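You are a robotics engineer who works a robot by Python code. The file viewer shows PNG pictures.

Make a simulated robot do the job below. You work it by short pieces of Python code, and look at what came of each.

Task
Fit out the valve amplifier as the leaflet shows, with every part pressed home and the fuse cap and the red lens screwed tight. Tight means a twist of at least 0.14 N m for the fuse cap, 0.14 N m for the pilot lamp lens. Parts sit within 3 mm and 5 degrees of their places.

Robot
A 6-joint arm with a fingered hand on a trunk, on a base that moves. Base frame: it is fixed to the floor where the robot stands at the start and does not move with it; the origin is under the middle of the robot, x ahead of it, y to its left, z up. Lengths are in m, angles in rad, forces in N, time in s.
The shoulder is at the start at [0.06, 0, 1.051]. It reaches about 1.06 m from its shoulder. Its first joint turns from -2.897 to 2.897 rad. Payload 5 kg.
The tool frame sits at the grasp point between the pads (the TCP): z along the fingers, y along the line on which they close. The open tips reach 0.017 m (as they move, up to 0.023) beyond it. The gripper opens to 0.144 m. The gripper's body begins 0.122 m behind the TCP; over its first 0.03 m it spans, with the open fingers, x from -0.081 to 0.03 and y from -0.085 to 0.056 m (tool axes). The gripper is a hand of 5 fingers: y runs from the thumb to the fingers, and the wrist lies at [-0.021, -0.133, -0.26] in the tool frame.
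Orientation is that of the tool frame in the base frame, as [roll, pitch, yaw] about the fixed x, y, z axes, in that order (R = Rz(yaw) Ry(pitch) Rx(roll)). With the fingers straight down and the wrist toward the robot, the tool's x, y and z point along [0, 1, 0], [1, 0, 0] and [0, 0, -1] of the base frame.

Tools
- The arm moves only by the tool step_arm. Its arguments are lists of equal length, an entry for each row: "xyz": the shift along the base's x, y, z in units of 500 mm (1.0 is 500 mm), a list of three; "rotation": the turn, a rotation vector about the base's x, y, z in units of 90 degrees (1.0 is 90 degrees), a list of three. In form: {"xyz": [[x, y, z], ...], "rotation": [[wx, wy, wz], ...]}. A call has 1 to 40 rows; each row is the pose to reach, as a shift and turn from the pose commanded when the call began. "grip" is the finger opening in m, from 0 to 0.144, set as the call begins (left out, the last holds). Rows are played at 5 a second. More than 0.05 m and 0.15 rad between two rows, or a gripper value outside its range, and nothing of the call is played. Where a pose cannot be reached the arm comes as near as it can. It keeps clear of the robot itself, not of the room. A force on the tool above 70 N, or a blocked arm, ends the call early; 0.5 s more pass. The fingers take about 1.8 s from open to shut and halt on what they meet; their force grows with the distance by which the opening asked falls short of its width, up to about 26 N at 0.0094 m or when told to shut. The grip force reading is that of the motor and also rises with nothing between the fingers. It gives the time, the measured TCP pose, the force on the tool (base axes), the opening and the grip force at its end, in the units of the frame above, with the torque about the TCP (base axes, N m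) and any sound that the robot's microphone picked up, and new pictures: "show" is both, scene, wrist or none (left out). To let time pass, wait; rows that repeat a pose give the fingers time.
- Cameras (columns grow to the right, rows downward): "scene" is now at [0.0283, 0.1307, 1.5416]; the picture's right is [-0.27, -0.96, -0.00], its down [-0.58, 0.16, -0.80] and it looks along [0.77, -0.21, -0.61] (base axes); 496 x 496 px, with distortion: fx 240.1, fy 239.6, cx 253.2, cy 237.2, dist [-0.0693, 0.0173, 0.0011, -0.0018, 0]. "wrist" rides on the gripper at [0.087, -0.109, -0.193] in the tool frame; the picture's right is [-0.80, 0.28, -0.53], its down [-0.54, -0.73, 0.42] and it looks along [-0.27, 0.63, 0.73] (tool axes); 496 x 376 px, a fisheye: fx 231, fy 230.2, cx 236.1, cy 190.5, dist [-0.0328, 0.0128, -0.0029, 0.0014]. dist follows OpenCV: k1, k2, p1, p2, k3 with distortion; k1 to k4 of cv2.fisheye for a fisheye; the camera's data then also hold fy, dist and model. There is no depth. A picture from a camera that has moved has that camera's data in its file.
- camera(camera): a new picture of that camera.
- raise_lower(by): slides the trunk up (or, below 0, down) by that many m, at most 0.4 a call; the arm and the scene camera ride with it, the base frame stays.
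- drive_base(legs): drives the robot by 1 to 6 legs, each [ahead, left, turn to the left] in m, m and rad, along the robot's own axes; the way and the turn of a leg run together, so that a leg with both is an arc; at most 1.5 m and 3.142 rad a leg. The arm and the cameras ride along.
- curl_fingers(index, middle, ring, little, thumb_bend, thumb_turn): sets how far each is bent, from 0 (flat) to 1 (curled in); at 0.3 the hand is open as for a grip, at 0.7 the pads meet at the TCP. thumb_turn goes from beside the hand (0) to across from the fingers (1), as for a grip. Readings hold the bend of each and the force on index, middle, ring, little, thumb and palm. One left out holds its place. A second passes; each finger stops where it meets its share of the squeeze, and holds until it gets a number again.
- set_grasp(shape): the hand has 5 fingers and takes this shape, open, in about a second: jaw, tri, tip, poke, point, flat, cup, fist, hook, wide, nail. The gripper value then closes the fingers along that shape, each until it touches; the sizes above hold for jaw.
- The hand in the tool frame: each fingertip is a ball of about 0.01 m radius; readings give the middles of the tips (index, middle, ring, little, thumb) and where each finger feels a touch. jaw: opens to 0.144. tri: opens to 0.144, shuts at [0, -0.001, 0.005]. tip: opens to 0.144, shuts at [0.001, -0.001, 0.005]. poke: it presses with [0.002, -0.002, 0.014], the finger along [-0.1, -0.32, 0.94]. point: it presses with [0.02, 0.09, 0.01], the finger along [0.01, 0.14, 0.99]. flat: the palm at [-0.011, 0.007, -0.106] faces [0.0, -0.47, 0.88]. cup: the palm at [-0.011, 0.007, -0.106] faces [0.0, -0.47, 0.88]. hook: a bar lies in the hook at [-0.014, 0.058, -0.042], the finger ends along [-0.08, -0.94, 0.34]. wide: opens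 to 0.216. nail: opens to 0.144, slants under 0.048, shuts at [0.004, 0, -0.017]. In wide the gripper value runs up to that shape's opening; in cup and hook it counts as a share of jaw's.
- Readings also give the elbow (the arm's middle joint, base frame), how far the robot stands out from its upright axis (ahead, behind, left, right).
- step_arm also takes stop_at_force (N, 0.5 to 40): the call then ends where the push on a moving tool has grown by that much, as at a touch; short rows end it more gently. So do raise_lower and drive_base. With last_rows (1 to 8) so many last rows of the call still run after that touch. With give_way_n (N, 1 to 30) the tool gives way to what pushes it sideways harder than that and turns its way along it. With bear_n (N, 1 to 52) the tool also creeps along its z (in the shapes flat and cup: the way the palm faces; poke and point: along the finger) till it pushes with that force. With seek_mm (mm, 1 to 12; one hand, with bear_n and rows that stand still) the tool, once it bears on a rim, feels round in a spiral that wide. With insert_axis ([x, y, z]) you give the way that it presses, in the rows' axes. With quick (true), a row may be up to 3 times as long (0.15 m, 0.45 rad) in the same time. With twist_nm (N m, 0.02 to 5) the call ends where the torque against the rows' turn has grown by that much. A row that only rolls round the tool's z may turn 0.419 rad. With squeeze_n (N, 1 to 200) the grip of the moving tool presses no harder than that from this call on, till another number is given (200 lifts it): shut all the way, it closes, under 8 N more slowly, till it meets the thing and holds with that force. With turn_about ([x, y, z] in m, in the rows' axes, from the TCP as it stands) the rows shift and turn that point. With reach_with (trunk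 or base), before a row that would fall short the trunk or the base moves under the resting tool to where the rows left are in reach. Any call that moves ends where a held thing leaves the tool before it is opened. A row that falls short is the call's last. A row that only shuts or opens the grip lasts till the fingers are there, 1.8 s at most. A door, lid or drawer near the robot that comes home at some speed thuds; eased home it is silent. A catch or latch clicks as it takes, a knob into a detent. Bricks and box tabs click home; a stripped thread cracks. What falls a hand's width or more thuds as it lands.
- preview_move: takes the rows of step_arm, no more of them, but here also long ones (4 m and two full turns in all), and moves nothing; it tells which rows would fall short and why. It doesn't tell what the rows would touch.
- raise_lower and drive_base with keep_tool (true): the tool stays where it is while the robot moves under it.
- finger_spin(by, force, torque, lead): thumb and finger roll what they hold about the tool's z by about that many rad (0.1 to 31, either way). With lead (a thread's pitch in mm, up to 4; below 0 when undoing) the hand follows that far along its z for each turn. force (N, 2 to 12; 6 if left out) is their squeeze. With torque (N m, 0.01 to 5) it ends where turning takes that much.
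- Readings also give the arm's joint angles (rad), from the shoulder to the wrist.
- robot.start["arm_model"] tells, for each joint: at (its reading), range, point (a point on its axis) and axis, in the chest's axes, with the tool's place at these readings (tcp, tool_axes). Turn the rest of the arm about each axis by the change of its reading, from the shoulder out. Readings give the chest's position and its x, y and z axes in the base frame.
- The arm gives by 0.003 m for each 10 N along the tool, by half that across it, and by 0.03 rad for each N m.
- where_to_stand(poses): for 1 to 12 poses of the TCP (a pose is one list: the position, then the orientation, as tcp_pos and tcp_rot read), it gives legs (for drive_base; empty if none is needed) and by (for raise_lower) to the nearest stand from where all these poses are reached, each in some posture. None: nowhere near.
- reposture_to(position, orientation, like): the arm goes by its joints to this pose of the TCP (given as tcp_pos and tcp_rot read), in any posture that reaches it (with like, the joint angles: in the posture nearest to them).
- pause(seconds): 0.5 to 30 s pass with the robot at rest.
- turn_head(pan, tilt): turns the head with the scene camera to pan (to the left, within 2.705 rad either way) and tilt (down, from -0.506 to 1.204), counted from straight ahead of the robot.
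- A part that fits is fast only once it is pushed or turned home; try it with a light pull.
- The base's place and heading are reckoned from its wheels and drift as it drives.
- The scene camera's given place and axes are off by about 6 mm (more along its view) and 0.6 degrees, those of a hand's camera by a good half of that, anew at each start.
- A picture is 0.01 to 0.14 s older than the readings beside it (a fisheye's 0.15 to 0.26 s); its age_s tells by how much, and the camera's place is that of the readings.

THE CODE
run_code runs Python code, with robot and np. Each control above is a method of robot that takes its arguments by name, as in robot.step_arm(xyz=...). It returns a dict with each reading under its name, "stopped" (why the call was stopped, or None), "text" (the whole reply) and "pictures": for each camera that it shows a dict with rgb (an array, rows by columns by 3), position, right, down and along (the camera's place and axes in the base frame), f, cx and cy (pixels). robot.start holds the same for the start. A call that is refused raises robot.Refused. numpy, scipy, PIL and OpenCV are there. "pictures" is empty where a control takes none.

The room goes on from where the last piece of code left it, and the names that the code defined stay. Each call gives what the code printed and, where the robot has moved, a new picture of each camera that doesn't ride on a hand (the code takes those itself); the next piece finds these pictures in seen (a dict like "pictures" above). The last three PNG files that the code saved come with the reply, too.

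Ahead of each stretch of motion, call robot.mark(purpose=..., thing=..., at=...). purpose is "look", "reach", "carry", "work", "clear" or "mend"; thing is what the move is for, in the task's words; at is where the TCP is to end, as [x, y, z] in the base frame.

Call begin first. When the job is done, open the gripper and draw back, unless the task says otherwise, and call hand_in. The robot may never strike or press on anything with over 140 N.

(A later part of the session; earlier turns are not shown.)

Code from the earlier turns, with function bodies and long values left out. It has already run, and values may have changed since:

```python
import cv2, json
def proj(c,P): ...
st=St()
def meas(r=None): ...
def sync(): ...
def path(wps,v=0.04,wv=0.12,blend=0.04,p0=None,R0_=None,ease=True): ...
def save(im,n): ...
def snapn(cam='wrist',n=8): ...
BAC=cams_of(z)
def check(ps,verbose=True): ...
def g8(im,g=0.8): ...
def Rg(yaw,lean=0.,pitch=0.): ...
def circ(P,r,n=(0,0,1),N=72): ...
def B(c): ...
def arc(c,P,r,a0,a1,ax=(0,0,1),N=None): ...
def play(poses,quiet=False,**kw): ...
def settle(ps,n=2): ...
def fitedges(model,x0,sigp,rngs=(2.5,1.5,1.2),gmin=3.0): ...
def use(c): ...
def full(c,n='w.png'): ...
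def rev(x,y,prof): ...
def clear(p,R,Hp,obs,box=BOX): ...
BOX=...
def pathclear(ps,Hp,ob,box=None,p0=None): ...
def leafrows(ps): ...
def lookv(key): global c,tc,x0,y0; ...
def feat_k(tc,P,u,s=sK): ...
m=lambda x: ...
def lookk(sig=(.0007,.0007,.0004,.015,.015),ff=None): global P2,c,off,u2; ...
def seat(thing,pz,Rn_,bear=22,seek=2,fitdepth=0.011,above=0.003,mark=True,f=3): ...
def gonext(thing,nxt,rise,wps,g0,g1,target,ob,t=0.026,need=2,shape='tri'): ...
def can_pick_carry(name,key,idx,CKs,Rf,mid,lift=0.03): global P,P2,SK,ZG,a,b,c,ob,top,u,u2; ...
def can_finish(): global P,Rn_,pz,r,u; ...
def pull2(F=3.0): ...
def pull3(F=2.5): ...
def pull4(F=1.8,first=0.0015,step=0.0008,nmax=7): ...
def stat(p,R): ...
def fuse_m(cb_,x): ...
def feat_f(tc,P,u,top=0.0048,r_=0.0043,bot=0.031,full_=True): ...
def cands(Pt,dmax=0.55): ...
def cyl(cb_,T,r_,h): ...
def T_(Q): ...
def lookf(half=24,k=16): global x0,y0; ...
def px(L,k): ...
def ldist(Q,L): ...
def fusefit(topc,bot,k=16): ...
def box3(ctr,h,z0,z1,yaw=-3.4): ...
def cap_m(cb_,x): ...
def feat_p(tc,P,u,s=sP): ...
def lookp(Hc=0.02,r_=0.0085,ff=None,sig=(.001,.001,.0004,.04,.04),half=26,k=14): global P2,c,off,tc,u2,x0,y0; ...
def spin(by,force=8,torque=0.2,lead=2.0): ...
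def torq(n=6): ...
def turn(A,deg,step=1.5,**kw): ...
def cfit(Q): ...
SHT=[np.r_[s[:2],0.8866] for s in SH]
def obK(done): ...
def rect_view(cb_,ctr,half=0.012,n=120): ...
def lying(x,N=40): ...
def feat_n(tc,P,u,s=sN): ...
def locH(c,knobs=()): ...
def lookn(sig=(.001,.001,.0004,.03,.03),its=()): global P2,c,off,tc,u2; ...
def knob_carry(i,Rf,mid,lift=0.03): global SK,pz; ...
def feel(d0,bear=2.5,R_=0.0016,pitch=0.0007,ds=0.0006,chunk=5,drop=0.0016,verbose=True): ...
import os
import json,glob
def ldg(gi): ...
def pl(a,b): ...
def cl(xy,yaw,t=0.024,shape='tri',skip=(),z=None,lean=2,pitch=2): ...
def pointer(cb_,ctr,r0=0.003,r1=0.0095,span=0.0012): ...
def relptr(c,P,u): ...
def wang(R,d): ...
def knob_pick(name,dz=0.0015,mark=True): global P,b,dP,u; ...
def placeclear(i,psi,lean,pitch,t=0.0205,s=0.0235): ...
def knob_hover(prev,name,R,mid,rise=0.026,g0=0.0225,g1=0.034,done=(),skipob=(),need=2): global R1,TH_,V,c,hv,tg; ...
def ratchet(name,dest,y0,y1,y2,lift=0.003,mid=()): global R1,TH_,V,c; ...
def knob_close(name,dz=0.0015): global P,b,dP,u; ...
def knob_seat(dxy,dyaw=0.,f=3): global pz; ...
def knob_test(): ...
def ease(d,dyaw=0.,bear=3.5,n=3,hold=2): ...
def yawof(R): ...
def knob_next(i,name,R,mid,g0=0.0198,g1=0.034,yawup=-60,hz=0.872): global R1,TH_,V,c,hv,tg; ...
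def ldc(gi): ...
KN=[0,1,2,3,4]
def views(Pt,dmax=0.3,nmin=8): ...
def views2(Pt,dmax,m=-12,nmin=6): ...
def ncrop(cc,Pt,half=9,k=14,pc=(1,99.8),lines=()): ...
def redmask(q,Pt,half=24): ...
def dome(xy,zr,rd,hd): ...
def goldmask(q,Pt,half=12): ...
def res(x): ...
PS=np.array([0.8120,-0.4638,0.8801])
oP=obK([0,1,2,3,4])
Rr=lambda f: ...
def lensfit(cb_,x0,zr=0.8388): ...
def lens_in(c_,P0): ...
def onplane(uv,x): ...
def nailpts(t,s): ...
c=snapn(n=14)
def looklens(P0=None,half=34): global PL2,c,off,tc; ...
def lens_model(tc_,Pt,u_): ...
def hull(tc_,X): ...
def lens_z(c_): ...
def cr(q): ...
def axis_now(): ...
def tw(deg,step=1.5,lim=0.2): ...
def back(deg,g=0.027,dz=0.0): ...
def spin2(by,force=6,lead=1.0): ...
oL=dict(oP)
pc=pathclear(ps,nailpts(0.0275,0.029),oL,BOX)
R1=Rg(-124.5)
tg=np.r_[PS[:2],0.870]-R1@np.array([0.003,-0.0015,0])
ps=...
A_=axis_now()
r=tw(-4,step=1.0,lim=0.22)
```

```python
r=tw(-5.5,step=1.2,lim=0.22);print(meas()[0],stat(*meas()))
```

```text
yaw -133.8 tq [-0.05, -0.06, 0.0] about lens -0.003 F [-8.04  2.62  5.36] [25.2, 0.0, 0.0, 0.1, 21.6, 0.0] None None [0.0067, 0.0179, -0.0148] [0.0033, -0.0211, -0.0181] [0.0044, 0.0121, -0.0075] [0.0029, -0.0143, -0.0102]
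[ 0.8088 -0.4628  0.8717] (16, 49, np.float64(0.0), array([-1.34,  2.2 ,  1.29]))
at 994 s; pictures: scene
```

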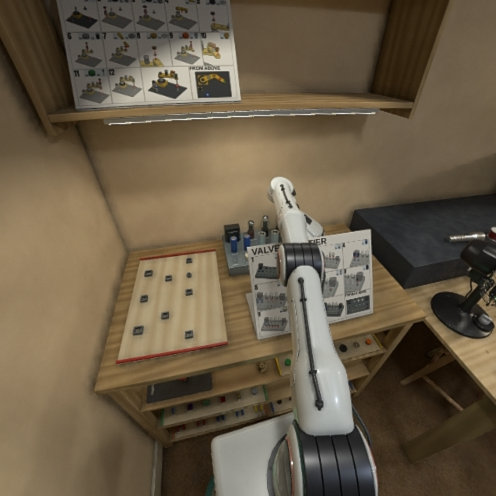

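```python
r=play([(st.p+[-0.0015,0.0005,0.002],st.R)]*3);z0=meas()[0][2]
for i in range(4):
    r=play([(st.p+[0,0,0.001],st.R)]*3,quiet=True);print(r['tcp_pos'],r['mean force'],r['width'],r['touch'][0],r['touch'][4],r.get('heard'))
    if r['mean force'][2]<-1.5 or r['tcp_pos'][2]-z0>0.002: break
looklens(np.array([0.003,-0.0012,-0.012]));print('lens',lens_z(c))
```

```text
stopped: None | time_s=994.4 tcp_pos=[0.8076, -0.4626, 0.8725] tcp_rot=[-3.141, -0.002, -0.764] force=[-1.3, -0.4, 2.0] mean force=[-1.91, 0.13, 1.19] wrist_torque=[0.0, -0.04, 0.0] width=0.0166 gripper_force=26.2 finger forces=[22.2, 0.0, 0.0, 0.1, 21.2, 0.0]
    touch : [[0.0043, 0.0117, -0.0087], None, None, None, [0.0045, -0.0138, -0.0095]]
[0.8074, -0.4626, 0.8726] [-1.5, 1.74, -1.44] 0.0165 [0.0036, 0.0118, -0.0086] [0.0038, -0.0134, -0.0103] None
[0.8066, -0.461, 0.8729] [-2.24, 3.16, -2.7] 0.0165 [0.0052, 0.0117, -0.0089] [0.0041, -0.014, -0.0091] None
locH 12 res 0.47 1.03 [ 0.0001  0.0003 -0.0011 -0.0005 -0.0007 -0.0011]
ring top in tool [ 0.0059  0.0002 -0.0119] world [ 0.8108 -0.4649  0.8829] off [ 1.2  1.1 -2.8] [ 0.8067 -0.4607  0.871 ] [ 0.8066 -0.461   0.8729]
lens [ 0.0002 -0.      0.8844]
at 996 s; pictures: scene, a.png
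```

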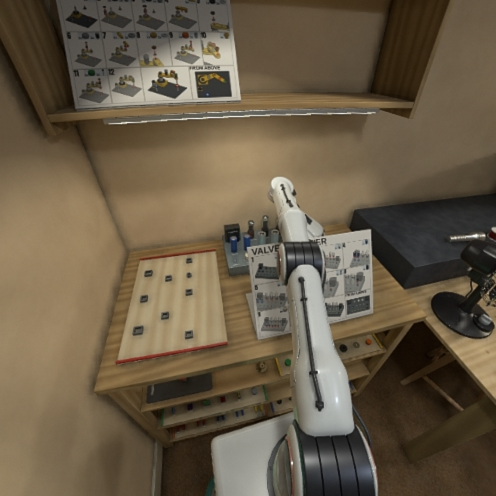

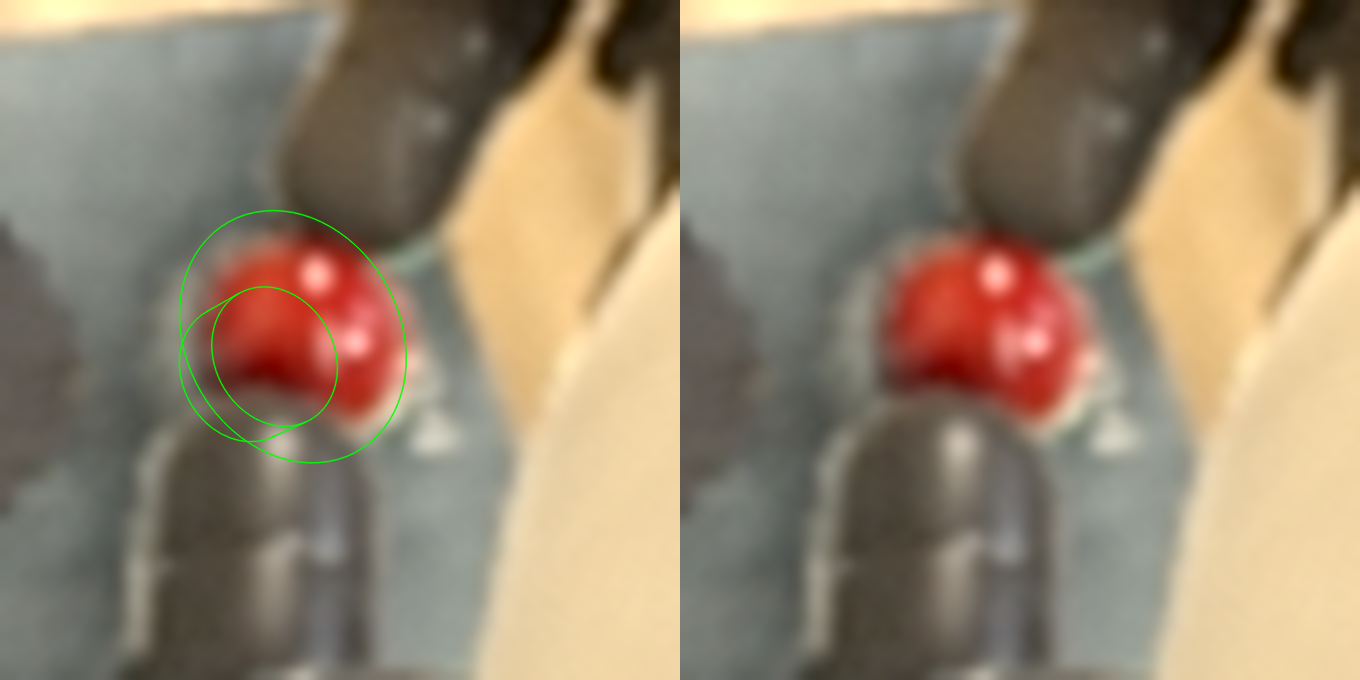

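```python
sync();st.p=st.p+np.array([-0.0004,0.0003,-0.0008]);R1=Rg(-48)
def onlens(yaw,z): R_=Rg(yaw);return (np.r_[PS[:2],z]-R_@np.array([0.0033,-0.0015,0]),R_)
ps=[(st.p-[0,0,0.0005],st.R)]+path([onlens(-131,0.885),onlens(-115,0.891),onlens(-70,0.891),onlens(-52,0.883),onlens(-48,0.876)],v=0.012,wv=0.11,blend=0.003)
ps+=settle(path([onlens(-48,0.870)],p0=ps[-1][0],R0_=R1,v=0.002,ease=False),2)
print(pathclear(ps[2:],nailpts(0.0255,0.027),oL,BOX),check(ps),stat(*onlens(-48,0.8695)))
robot.mark(purpose='work',thing='red lens',at=list(map(float,ps[-1][0])))
r=play(ps[:-5],grip=0.031,quiet=True);print(r['stopped'],r.get('heard'));r=play(ps[-5:],stop_at_force=2.5);print(r['fingertips'][0],r['fingertips'][4],r.get('touch'))
looklens(np.array([0.003,-0.0012,-0.0145]));print('lens',lens_z(c),'stud axis in tool',T_(np.r_[PS[:2],0.885]))
```

```text
n=23 leaf 0.013 wall 0.051 shelf 0.161 ikerr 0.0000 dqmax 0.14 qend [ 0.37  0.59  0.    1.57 -0.77  0.55  0.82] ['every row is in reach']
(np.float64(2.6), 'lens', 18) False (13, 164, np.float64(0.0), array([-0.77,  0.55,  0.82]))
None None
stopped: None | time_s=1002.6 tcp_pos=[0.8111, -0.4688, 0.872] tcp_rot=[-3.135, -0.002, 0.726] force=[0.2, -0.6, -0.8] mean force=[0.22, -0.1, 0.36] wrist_torque=[-0.03, -0.02, 0.01] width=0.0317 gripper_force=0.0 finger forces=[0.0, 0.0, 0.0, 0.1, 0.0, 0.1]
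[0.0027, 0.0261, -0.0168] [0.0034, -0.0272, -0.0175] None
locH 20 res 0.21 0.77 [ 0.0008 -0.0002  0.0002 -0.0001 -0.0005 -0.0009]
ring top in tool [ 0.0049 -0.0051 -0.0144] world [ 0.8123 -0.462   0.8871] off [-0.3 -1.8 -7. ] [ 0.812  -0.4689  0.8726] [ 0.8111 -0.4688  0.872 ]
lens [0.0004 0.     0.8847] stud axis in tool [[ 0.0034 -0.0039 -0.0123]]
at 1003 s; pictures: scene, a.png
```

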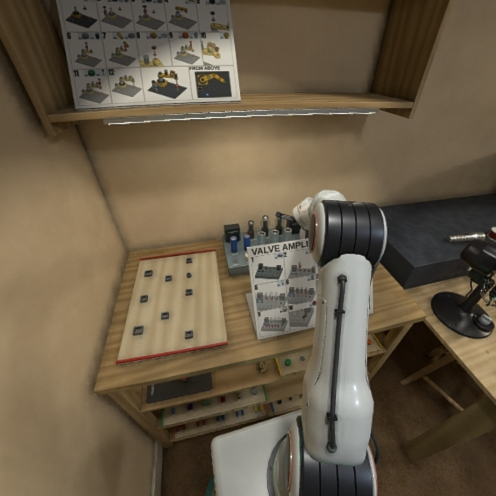

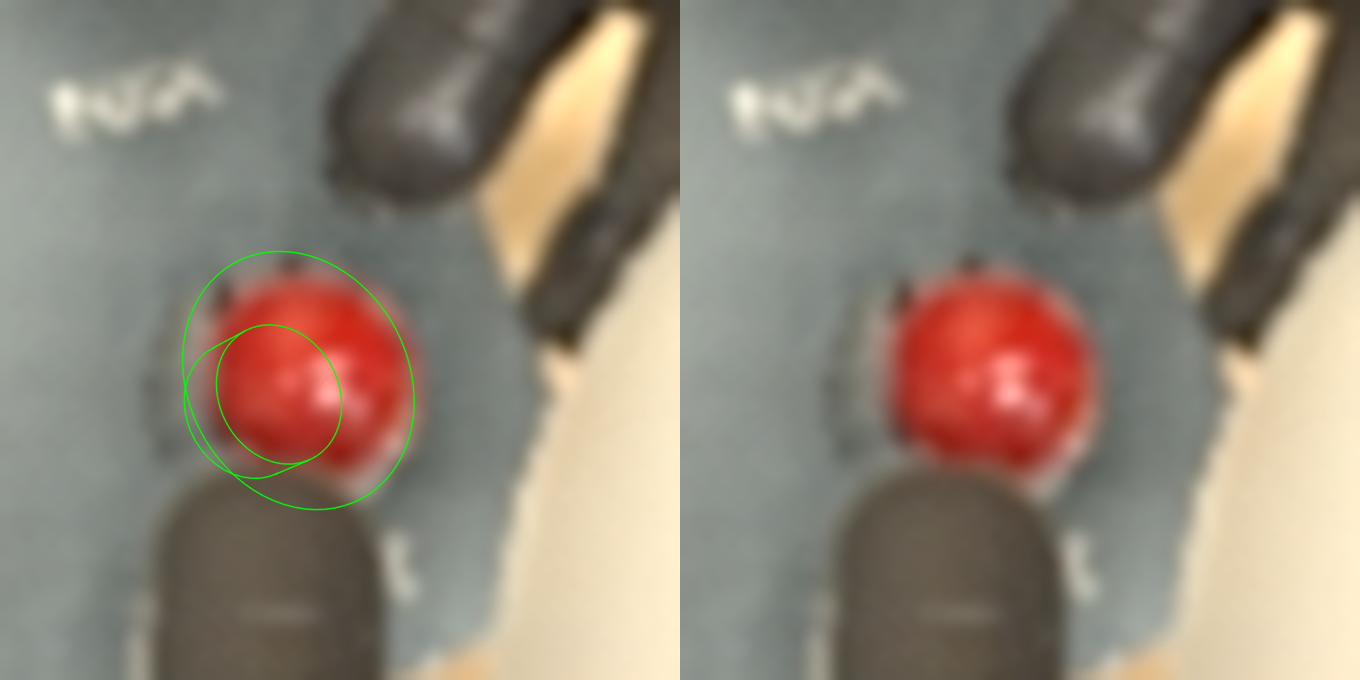

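```python
A_=np.r_[PS[:2],0.885]
r=play([onlens(-48,0.8712),onlens(-48,0.8699),onlens(-48,0.8699)],quiet=True,grip=0.0275);print(r['tcp_pos'],r['force'],r['finger forces'])
def stroke(first=False,sq=10,y0=-48,y1=-69,z=0.8699,lim=0.09):
    if not first:
        ys=np.linspace(yawof(st.R),y0,5)[1:];r=play([(st.p,st.R)]+[onlens(y_,z) for y_ in ys],quiet=True,grip=0.0275);b_=(r['tcp_pos'],r['force'],r['finger forces'][0],r['finger forces'][4])
    else: b_=None
    r=play([(st.p,st.R)],quiet=True,grip=0.0,squeeze_n=sq);t0=r['wrist_torque'][2]
    r=play([onlens(y_,z) for y_ in np.linspace(y0,y1,6)[1:]],quiet=True,twist_nm=lim)
    print(r['time_s'],'back',b_,'| yaw',round(yawof(meas()[1]),1),'tq',t0,r['wrist_torque'][2],r['tcp_pos'],r['force'],r['finger forces'][0],r['finger forces'][4],r['width'],r['touch'][0],r['touch'][4],r['stopped'],r.get('heard'))
    return r
for i in range(4):
    r=stroke(first=i==0)
    if r['stopped'] or r['wrist_torque'][2]>0.07 or r.get('heard'): break
```

```text
[0.8112, -0.4671, 0.8704] [0.3, 0.7, 0.4] [0.0, 0.0, 0.0, 0.0, 0.5, 0.0]
1006.4 back None | yaw -68.9 tq -0.05 -0.01 [0.8091, -0.466, 0.8706] [0.4, 0.2, 3.0] 4.1 4.4 0.0195 [0.0041, 0.0107, -0.0134] [0.003, -0.0136, -0.0125] None None
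1012.3 back ([0.8107, -0.4688, 0.869], [-0.5, 0.0, 0.1], 0.0, 0.0) | yaw -68.7 tq -0.04 0.02 [0.8093, -0.4671, 0.8696] [0.2, 0.4, 2.2] 9.5 9.5 0.0185 [0.0031, 0.0111, -0.0115] [0.0026, -0.0136, -0.0119] None None
1017.3 back ([0.8102, -0.4681, 0.87], [-1.0, -0.6, 0.4], 0.0, 0.0) | yaw -69.1 tq 0.0 0.07 [0.8087, -0.4662, 0.8688] [-2.2, -1.9, 2.2] 8.0 7.7 0.0195 [0.003, 0.0115, -0.0132] [0.0035, -0.0132, -0.014] None None
1022.0 back ([0.8101, -0.4683, 0.8693], [-0.4, 0.6, -0.1], 0.0, 0.0) | yaw -68.9 tq 0.01 0.0 [0.8095, -0.4675, 0.871] [1.8, -0.3, 1.9] 9.2 8.3 0.0181 [0.0029, 0.0124, -0.013] [0.0031, -0.0139, -0.013] None None
at 1022 s; pictures: scene
```

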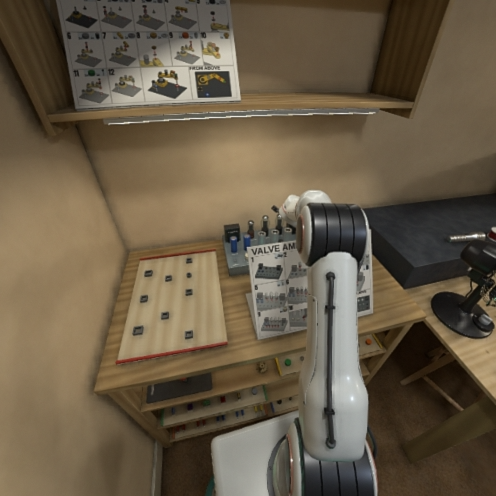

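```python
for i in range(6):
    r=stroke(sq=12,y0=-47.5,y1=-69.5,z=0.8697)
    if r['stopped'] or r['wrist_torque'][2]>0.07 or r.get('heard'): break
```

```text
1027.1 back ([0.8099, -0.4678, 0.8686], [0.0, -0.2, 0.6], 0.0, 0.1) | yaw -69.2 tq -0.03 0.07 [0.8081, -0.4671, 0.8701] [-0.5, 0.6, 2.3] 10.0 10.2 0.0193 [0.0026, 0.0124, -0.0133] [0.0024, -0.0134, -0.0131] None None
1032.5 back ([0.8095, -0.4678, 0.8698], [-0.8, 0.0, 0.6], 0.0, 0.0) | yaw -68.7 tq -0.04 0.1 [0.8089, -0.4668, 0.8709] [-0.7, -0.6, 1.2] 9.3 9.6 0.018 [0.0038, 0.0123, -0.0132] [0.0015, -0.0142, -0.011] stopped in row 5: the torque grew by the amount asked; the commanded pose is now the measured one None
at 1033 s; pictures: scene
```

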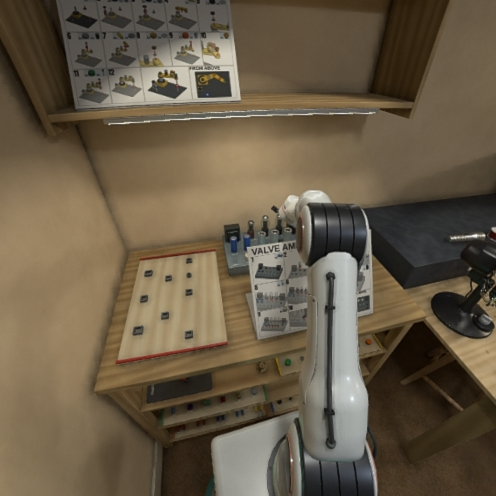

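```python
st.p,st.R=onlens(-68.7,0.8705)
ys=np.linspace(-68.7,-49,5)[1:];r=play([(st.p,st.R)]+[onlens(y_,0.8692) for y_ in ys],quiet=True,grip=0.0275);print(r['tcp_pos'],r['force'],r['finger forces'])
r=play([(st.p,st.R)]*2,grip=0.0,squeeze_n=200);print(r['fingertips'][0],r['fingertips'][4])
A_=axis_now();print(A_)
r=tw(-9,step=1.5,lim=0.22)
```

```text
[0.8098, -0.4684, 0.8699] [0.1, 1.0, 0.4] [0.0, 0.0, 0.1, 0.0, 0.0, 0.1]
stopped: None | time_s=1036.3 tcp_pos=[0.8094, -0.4682, 0.8695] tcp_rot=[3.135, 0.0, 0.707] force=[-2.0, 0.5, 1.0] mean force=[-1.03, 0.45, 0.49] wrist_torque=[0.05, 0.06, 0.02] width=0.0183 gripper_force=26.4 finger forces=[19.8, 0.0, 0.0, 0.0, 22.0, 0.1]
    touch : [[0.0031, 0.0125, -0.0124], None, None, None, [0.0031, -0.0132, -0.012]]
[0.0043, 0.0175, -0.016] [0.0031, -0.0217, -0.0177]
[ 0.8119 -0.4637  0.8842]
yaw -57.9 tq [0.0, 0.0, 0.1] about lens 0.102 F [0.88 0.52 1.94] [21.0, 0.0, 0.0, 0.1, 22.3, 0.0] None None [0.0043, 0.0175, -0.016] [0.0013, -0.0222, -0.0181] [0.0028, 0.0128, -0.0109] [0.0013, -0.0135, -0.0124]
at 1038 s; pictures: scene
```

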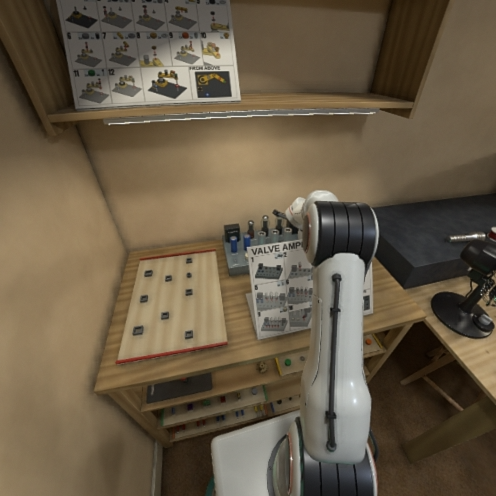

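```python
r=tw(-6,step=1.5,lim=0.15)
if not r['stopped'] and r['wrist_torque'][2]<0.2: r=tw(-5,step=1.5,lim=0.12)
print([k for k in r if 'torque' in k])
```

```text
yaw -64.0 tq [-0.01, 0.01, 0.2] about lens 0.199 F [0.47 1.41 2.99] [21.8, 0.0, 0.0, 0.0, 24.3, 0.0] None None [0.0043, 0.0175, -0.016] [0.0013, -0.0222, -0.0181] [0.003, 0.0121, -0.0115] [0.0009, -0.0142, -0.0122]
['wrist_torque']
at 1039 s; pictures: scene
```

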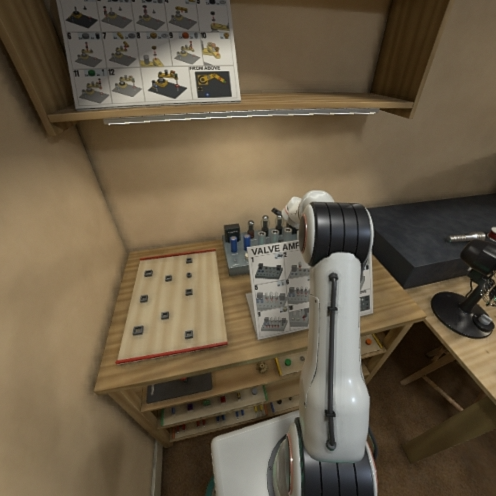

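```python
r=tw(-2.2,step=1.2,lim=0.1)
r2=robot.pause(seconds=0.5);st.r=r2;print(r2['wrist_torque'],r2.get('mean force'),r2.get('heard'),r2['touch'][0],r2['touch'][4])
c=snapn(n=12);full(c)
```

```text
yaw -66.2 tq [-0.01, 0.04, 0.17] about lens 0.173 F [1.06 0.04 0.98] [22.0, 0.1, 0.1, 0.1, 23.1, 0.1] None None [0.0043, 0.0175, -0.016] [0.0014, -0.0214, -0.0176] [0.0032, 0.012, -0.012] [0.0021, -0.0142, -0.0123]
[0.0, 0.0, 0.18] [0.36, 0.17, 0.86] None [0.0027, 0.0123, -0.0118] [0.0019, -0.0136, -0.0123]
at 1041 s; pictures: scene, w.png
```

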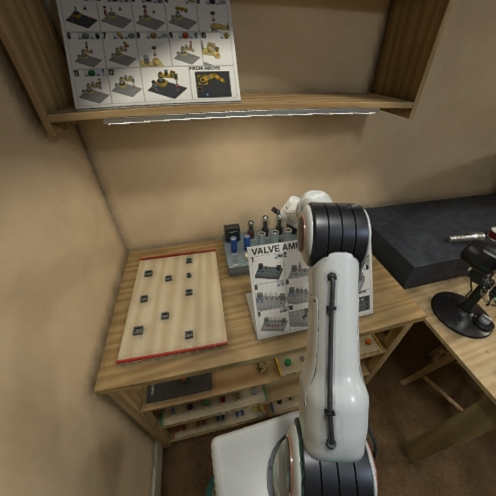

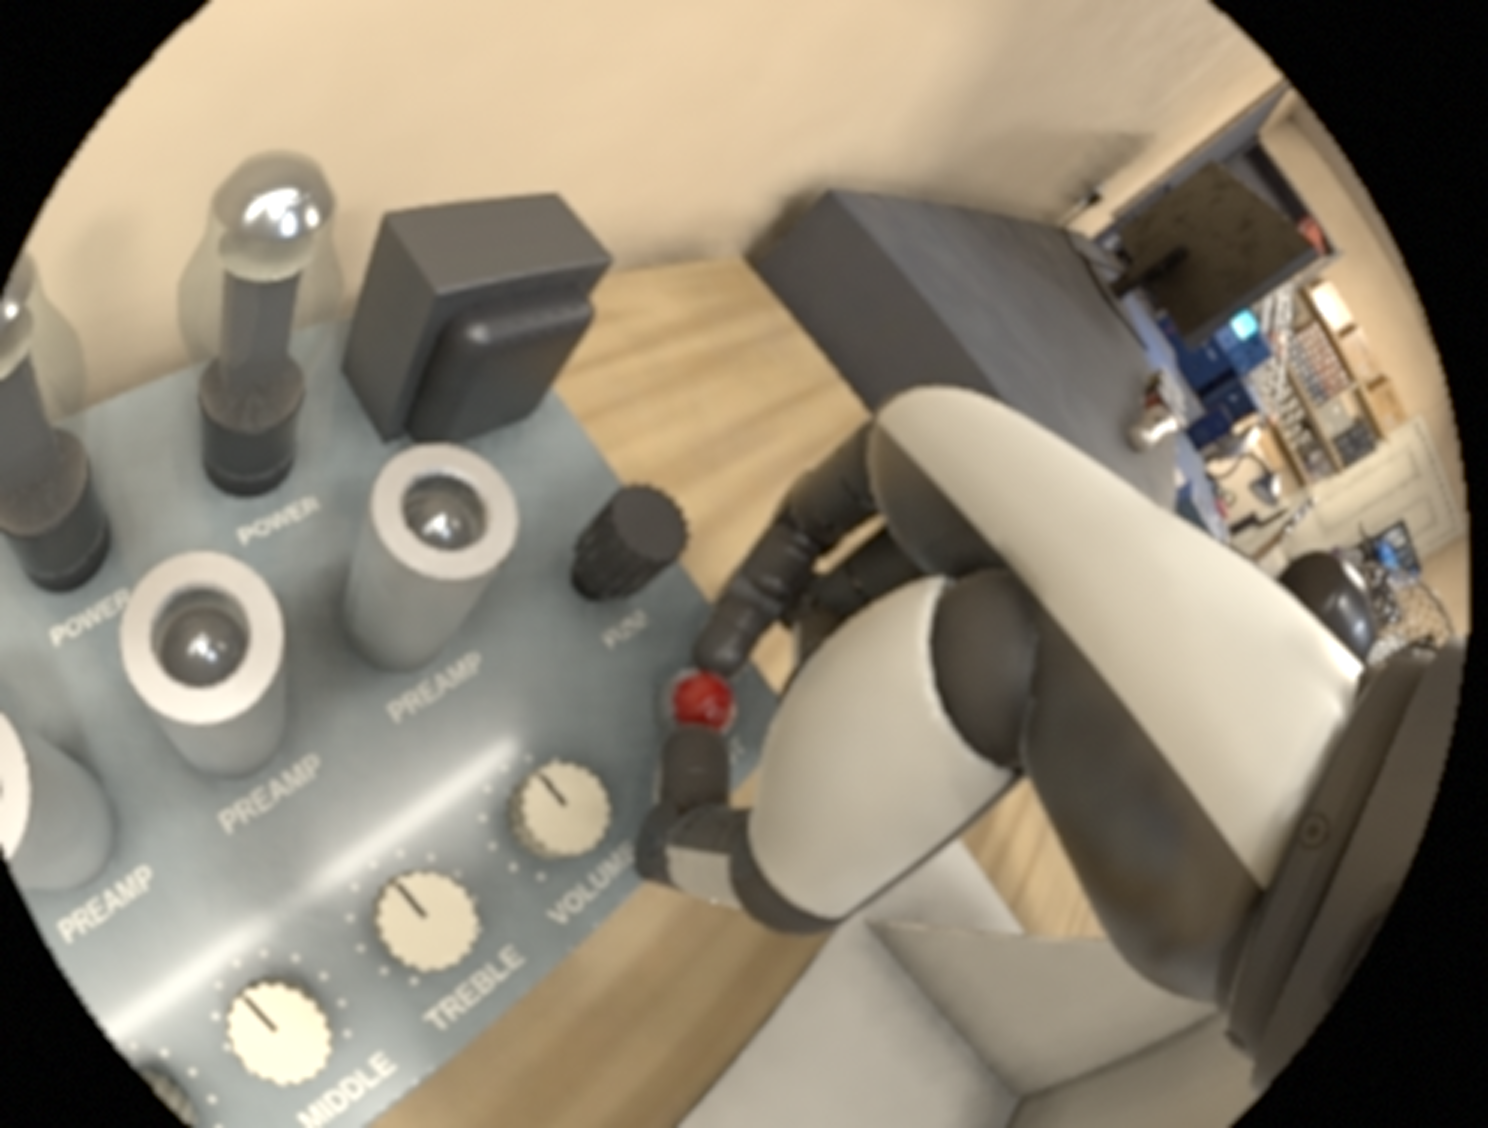

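```python
T=[]
for i in range(6):
    r2=robot.pause(seconds=0.5);st.r=r2;T.append(r2['wrist_torque'][2])
print(T,np.mean(T),r2.get('mean force'),r2['finger forces'],r2['tcp_pos'])
free=[L['wrist_torque'][2] for L in st.log[-120:] if max(L['finger forces'])<0.3];print('free-hand bias',np.mean(free),np.std(free),len(free))
```

```text
[0.2, 0.21, 0.22, 0.18, 0.19, 0.18] 0.19666666666666666 [-2.79, -0.37, 0.9] [20.7, 0.0, 0.0, 0.0, 21.8, 0.1] [0.8081, -0.4671, 0.8694]
free-hand bias 0.0032499999999999994 0.01875999733475461 40
at 1044 s; pictures: scene
```

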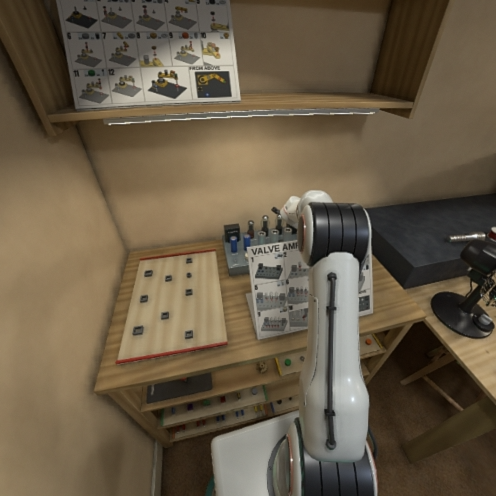

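```python
p_=st.p.copy();R_=st.R.copy()
ps=[(p_,R_)]*2+settle(path([onlens(-63,0.885),onlens(-60,0.91),(np.array([0.805,-0.44,0.945]),Rg(-60))],v=0.025,wv=0.08,blend=0.012),2)
print(pathclear(ps[2:],nailpts(0.0265,0.028),oL,BOX));assert check(ps)
robot.mark(purpose='clear',thing='red lens',at=list(map(float,ps[-1][0])))
r=play(ps,grip=0.033);cE=snapn(n=16);locH(cE,KN);full(cE)
def knobtop(cb_,i,z0=0.893):
    m=lambda x:[(cb_,arc(cb_,np.array([SHT[i][0]+x[0],SHT[i][1]+x[1],z0+x[2]]),0.0118+x[3],-180,180))]
    x,e=fitedges(m,np.zeros(4),(.0003,.0003,.003,.0003),rngs=(2,1.5,1));T=np.array([SHT[i][0]+x[0],SHT[i][1]+x[1],z0+x[2]]);return T,x,e
cb=dict(B(cE));cb['f32']=cE['f32'];cb['rgb']=cE['rgb'];ims=[]
for i in range(5):
    uv=proj(cb,SHT[i])[0]
    if np.hypot(uv[0]-236,uv[1]-190)>228: continue
    T,x,e=knobtop(cb,i);print(i,T.round(4),(e*1e3).round(1),pointer(cb,T));ims.append(ncrop(cb,T,half=22,k=8,lines=[circ(T,0.0118)]))
print('lens',lens_z(cE));save(np.hstack(ims),'a.png')
```

```text
(np.float64(3.9), 'lens', 0)
n=10 leaf 0.029 wall 0.165 shelf 0.142 ikerr 0.0000 dqmax 0.08 qend [ 0.29  0.5   0.    1.51 -0.88  0.87  0.93] ['every row is in reach']
stopped: None | time_s=1046.8 tcp_pos=[0.8045, -0.4396, 0.9441] tcp_rot=[3.135, 0.003, 0.516] force=[0.0, 1.2, 0.7] mean force=[-0.29, 0.55, 0.29] wrist_torque=[0.04, 0.0, -0.03] width=0.0332 gripper_force=0.1 finger forces=[0.1, 0.1, 0.0, 0.0, 0.0, 0.0]
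locH 25 res 0.39 1.34 [ 0.0005 -0.0008  0.0013 -0.0007 -0.0005 -0.0003]
1 [ 0.8234 -0.2584  0.8944] [0.1 0.3 1.4 0.1] (np.float64(5.0), np.float64(1.5), np.float64(0.4), 0.59)
2 [ 0.8216 -0.3063  0.893 ] [0.1 0.1 2.7 0.1] (np.float64(359.0), np.float64(361.0), np.float64(-0.2), 0.59)
3 [ 0.82   -0.3544  0.8951] [0.1 0.3 1.3 0.1] (np.float64(359.0), np.float64(360.5), np.float64(-0.2), 0.53)
4 [ 0.8184 -0.4022  0.895 ] [0.1 0.3 0.7 0.1] (np.float64(357.0), np.float64(360.0), np.float64(-0.4), 0.45)
lens [0.0002 0.     0.8849]
at 1047 s; pictures: scene, w.png, a.png
```

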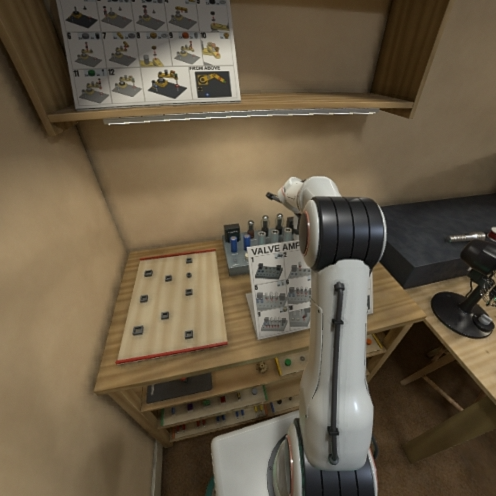

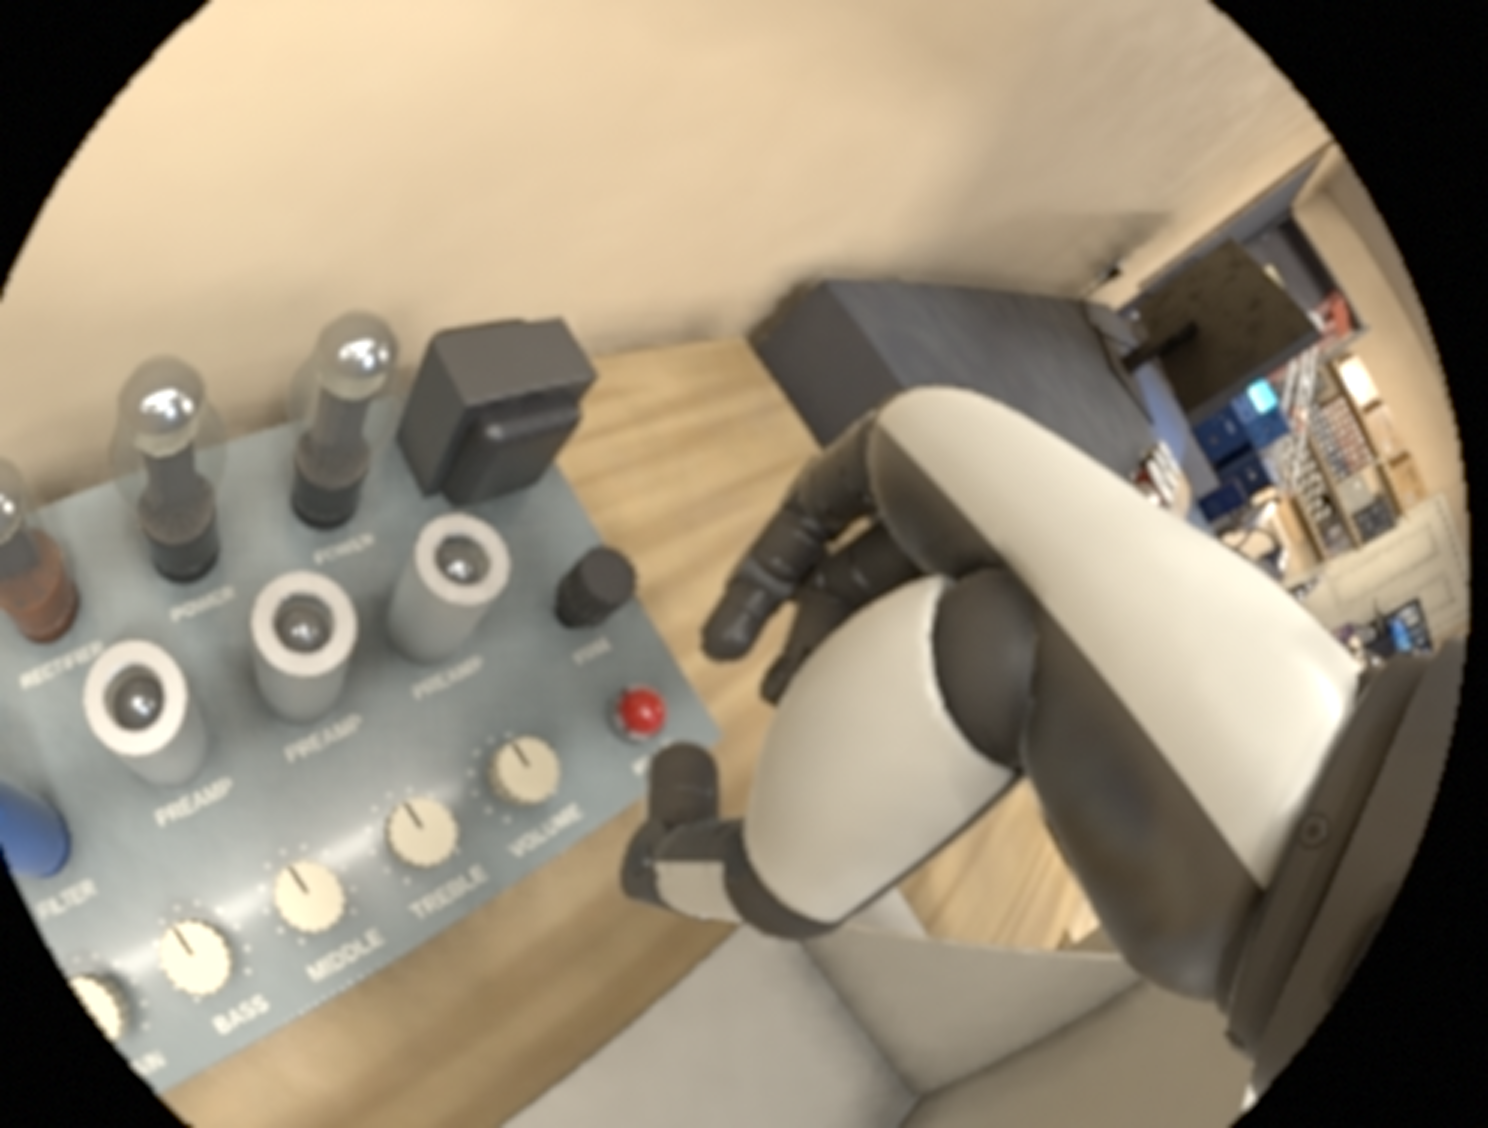

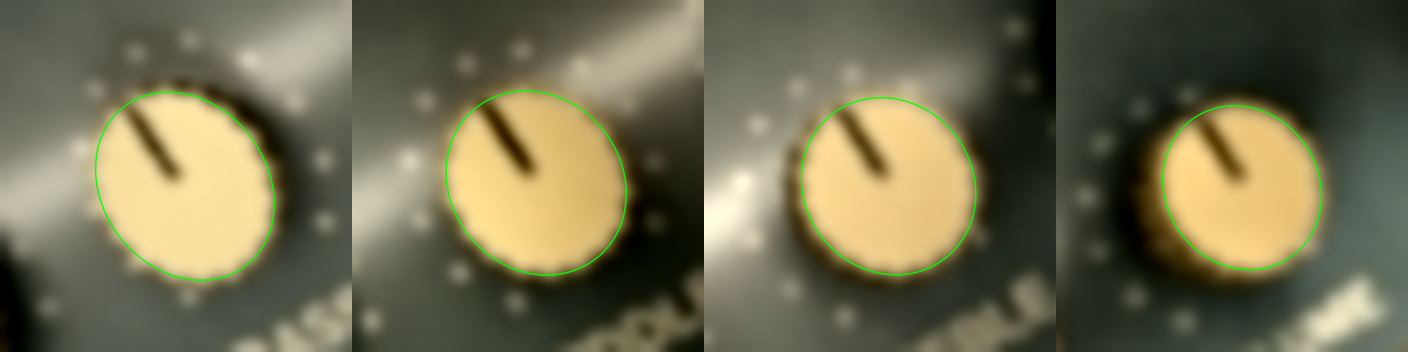

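```python
fs=sorted(glob.glob('pics/*_wrist.json'),key=lambda f:int(os.path.basename(f).split('_')[0]));groups=[]
for f in fs:
    j=json.load(open(f));key=tuple(np.round(j['position'],4))+tuple(np.round(j['along'],3))
    if groups and groups[-1][0]==key: groups[-1][1].append(f)
    else: groups.append((key,[f],j))
tiles=[]
for gi in range(len(groups)-14,len(groups)):
    if len(groups[gi][1])<10: continue
    q=ldc(gi)
    if q['position'][1]>-0.25: continue
    BAC[id(q)]=q;keep=globals().setdefault('KEEP',[]);keep.append(q)
    import io,contextlib
    with contextlib.redirect_stdout(io.StringIO()): cb=dict(locH(q,KN))
    cb['f32']=q['f32'];cb['rgb']=q['rgb'];T,x,e=knobtop(cb,4,0.894)
    m=lambda y:[(cb,arc(cb,np.array([0.8658+y[0],-0.4685+y[1],0.9128+y[2]]),0.0125,70,290))]
    y,e2=fitedges(m,np.zeros(3),(.0006,.0006,.003),rngs=(2.5,1.5,1));C=np.array([0.8658+y[0],-0.4685+y[1],0.9128+y[2]])
    print(gi,q['position'].round(3),'VOLUME top',T.round(4),'cap top',C.round(4))
    im=rect_view(cb,C,half=0.017,n=280);im=(np.clip((im-np.percentile(im,2))/(np.percentile(im,90)-np.percentile(im,2)),0,1)**0.6*255).astype(np.uint8);tiles.append(im)
while len(tiles)%5: tiles.append(tiles[0]*0)
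save(np.vstack([np.hstack(tiles[i:i+5]) for i in range(0,len(tiles),5)]),'a.png')
```

```text
181 [ 0.827 -0.333  1.073] VOLUME top [ 0.8182 -0.4021  0.8943] cap top [ 0.8662 -0.4681  0.9151]
182 [ 0.826 -0.332  1.065] VOLUME top [ 0.8184 -0.4022  0.8941] cap top [ 0.8662 -0.4678  0.9148]
183 [ 0.827 -0.332  1.065] VOLUME top [ 0.8185 -0.4022  0.8941] cap top [ 0.8662 -0.468   0.9148]
184 [ 0.827 -0.332  1.065] VOLUME top [ 0.8184 -0.4022  0.894 ] cap top [ 0.8663 -0.4679  0.9148]
185 [ 0.783 -0.345  1.075] VOLUME top [ 0.8187 -0.4019  0.8949] cap top [ 0.867  -0.4672  0.9148]
186 [ 0.808 -0.334  1.063] VOLUME top [ 0.8181 -0.4021  0.8941] cap top [ 0.8659 -0.468   0.9148]
187 [ 0.926 -0.452  1.088] VOLUME top [ 0.8182 -0.4021  0.8936] cap top [ 0.8664 -0.4675  0.917 ]
188 [ 0.937 -0.425  1.065] VOLUME top [ 0.8182 -0.402   0.8925] cap top [ 0.8656 -0.4674  0.914 ]
189 [ 0.94  -0.443  1.065] VOLUME top [ 0.818  -0.4027  0.8923] cap top [ 0.8659 -0.467   0.9151]
190 [ 0.804 -0.336  1.066] VOLUME top [ 0.8181 -0.4021  0.8939] cap top [ 0.8659 -0.4679  0.9148]
191 [ 0.842 -0.335  1.06 ] VOLUME top [ 0.8181 -0.4021  0.8932] cap top [ 0.8657 -0.468   0.9139]
192 [ 0.824 -0.305  1.136] VOLUME top [ 0.8185 -0.4022  0.895 ] cap top [ 0.8665 -0.4681  0.9155]
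at 1047 s; pictures: a.png
```

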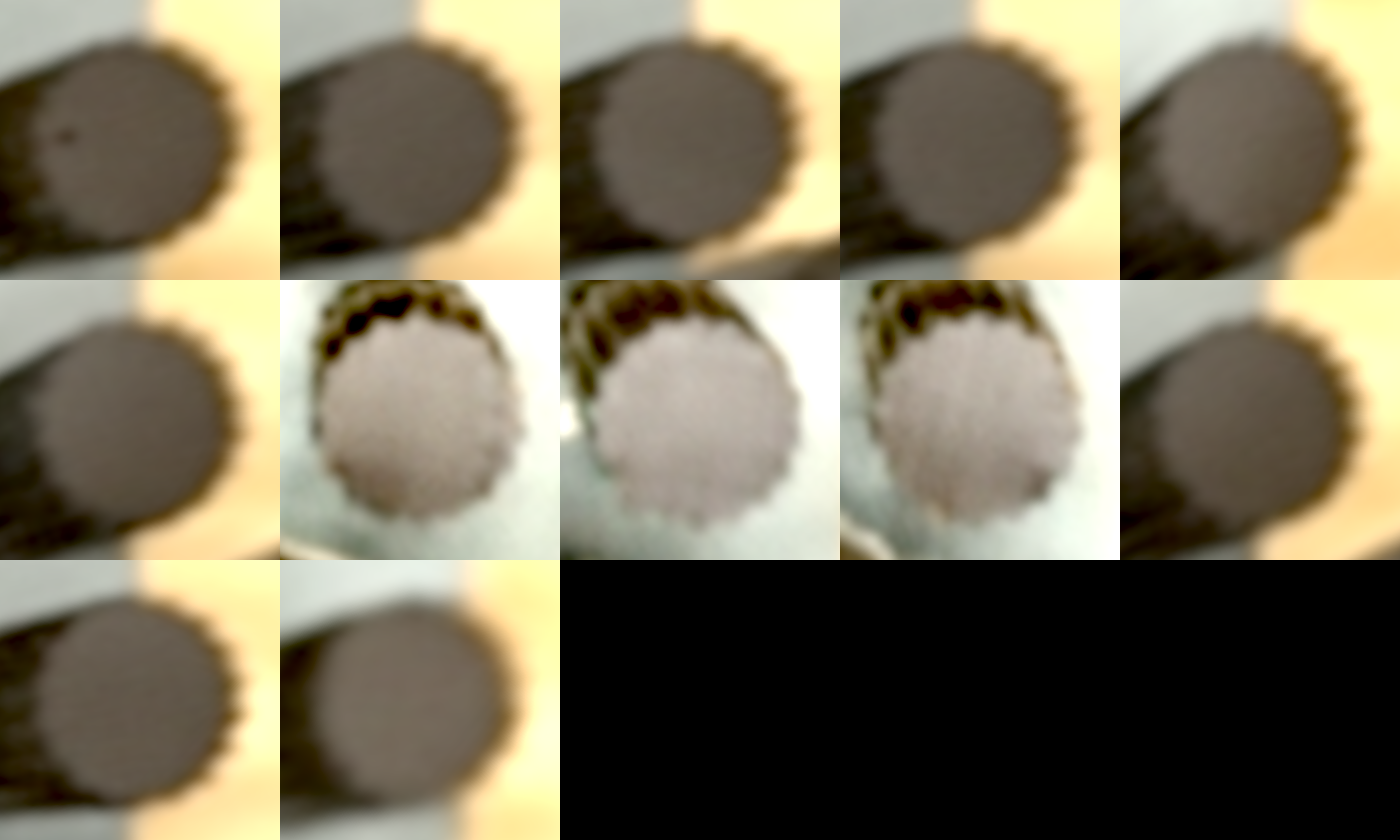

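```python
an=np.radians(np.arange(-150,-25,1.0));out={}
for q,gi in zip(KEEP,range(181,193)):
    if gi in(187,188,189,192): continue
    cb=BAC[id(q)];C=np.array([0.8662,-0.468,0.9148]);rs=np.linspace(0.0105,0.0155,26)
    X=C+np.stack([np.cos(an)[:,None]*rs,np.sin(an)[:,None]*rs,0*an[:,None]*rs],-1);uv=proj(cb,X.reshape(-1,3)).reshape(len(an),-1,2).astype(np.float32)
    im=cv2.remap(q['f32'].mean(2).astype(np.float32),uv[...,0],uv[...,1],cv2.INTER_CUBIC);w_=(im[:,-1:]-im)/(im[:,-1:]-im[:,:1]+1e-3);e_=w_.mean(1)
    e_=e_-np.polyval(np.polyfit(an,e_,4),an);win=np.hanning(len(an));out[gi]={n:np.sum(e_*win*np.exp(1j*n*an)) for n in(14,16,18,20,22,24)}
amp={n:np.mean([abs(o_[n]) for o_ in out.values()]) for n in(14,16,18,20,22,24)};print({n:round(a,2) for n,a in amp.items()});n=max(amp,key=amp.get)
print(n,{gi:round(float(np.degrees(np.angle(o_[n]))/n),1) for gi,o_ in out.items()})
```

```text
{14: np.float64(0.28), 16: np.float64(0.63), 18: np.float64(0.86), 20: np.float64(0.62), 22: np.float64(0.23), 24: np.float64(0.11)}
18 {181: 1.8, 182: 1.2, 183: 2.3, 184: 1.7, 185: 6.6, 186: -0.1, 190: -0.7, 191: -1.9}
at 1047 s; pictures: none, as the robot has not moved
```

```python
ps=settle(path([(np.array([0.80,-0.38,0.975]),Rg(-60)),(np.array([0.79,-0.12,0.985]),Rg(-60)),(np.array([0.75,0.03,0.975]),Rg(-60))],v=0.04,blend=0.03),2)
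print(pathclear(ps,nailpts(0.033,0.034),oL,BOX));assert check(ps)
robot.mark(purpose='clear',thing='valve amplifier',at=list(map(float,ps[-1][0])))
r=play(ps,grip=0.046);cZ=snapn(n=12);full(cZ)
s3=snapn('scene',n=20);save(cv2.resize(g8(s3['f32'][190:380,100:400],0.8),None,fx=5,fy=5,interpolation=cv2.INTER_CUBIC),'s.png')
print([(L['time_s'],L['heard']) for L in st.log[185:] if L.get('heard')])
```

```text
(np.float64(47.4), 'fcap', 0)
n=17 leaf 0.068 wall 0.112 shelf 0.112 ikerr 0.0000 dqmax 0.07 qend [-0.53  0.48  0.    1.46 -1.12  1.53  1.36] ['every row is in reach']
stopped: None | time_s=1051.2 tcp_pos=[0.7501, 0.0288, 0.9741] tcp_rot=[3.135, 0.003, 0.516] force=[0.0, -0.2, -0.3] mean force=[0.07, -0.15, -0.01] wrist_torque=[0.02, -0.01, 0.0] width=0.0451 gripper_force=0.0 finger forces=[0.0, 0.0, 0.0, 0.0, 0.0, 0.0]
[(686.5, 'snap'), (713.5, 'snap'), (738.4, 'snap'), (759.8, 'snap'), (789.5, 'snap')]
at 1051 s; pictures: scene, w.png, s.png
```

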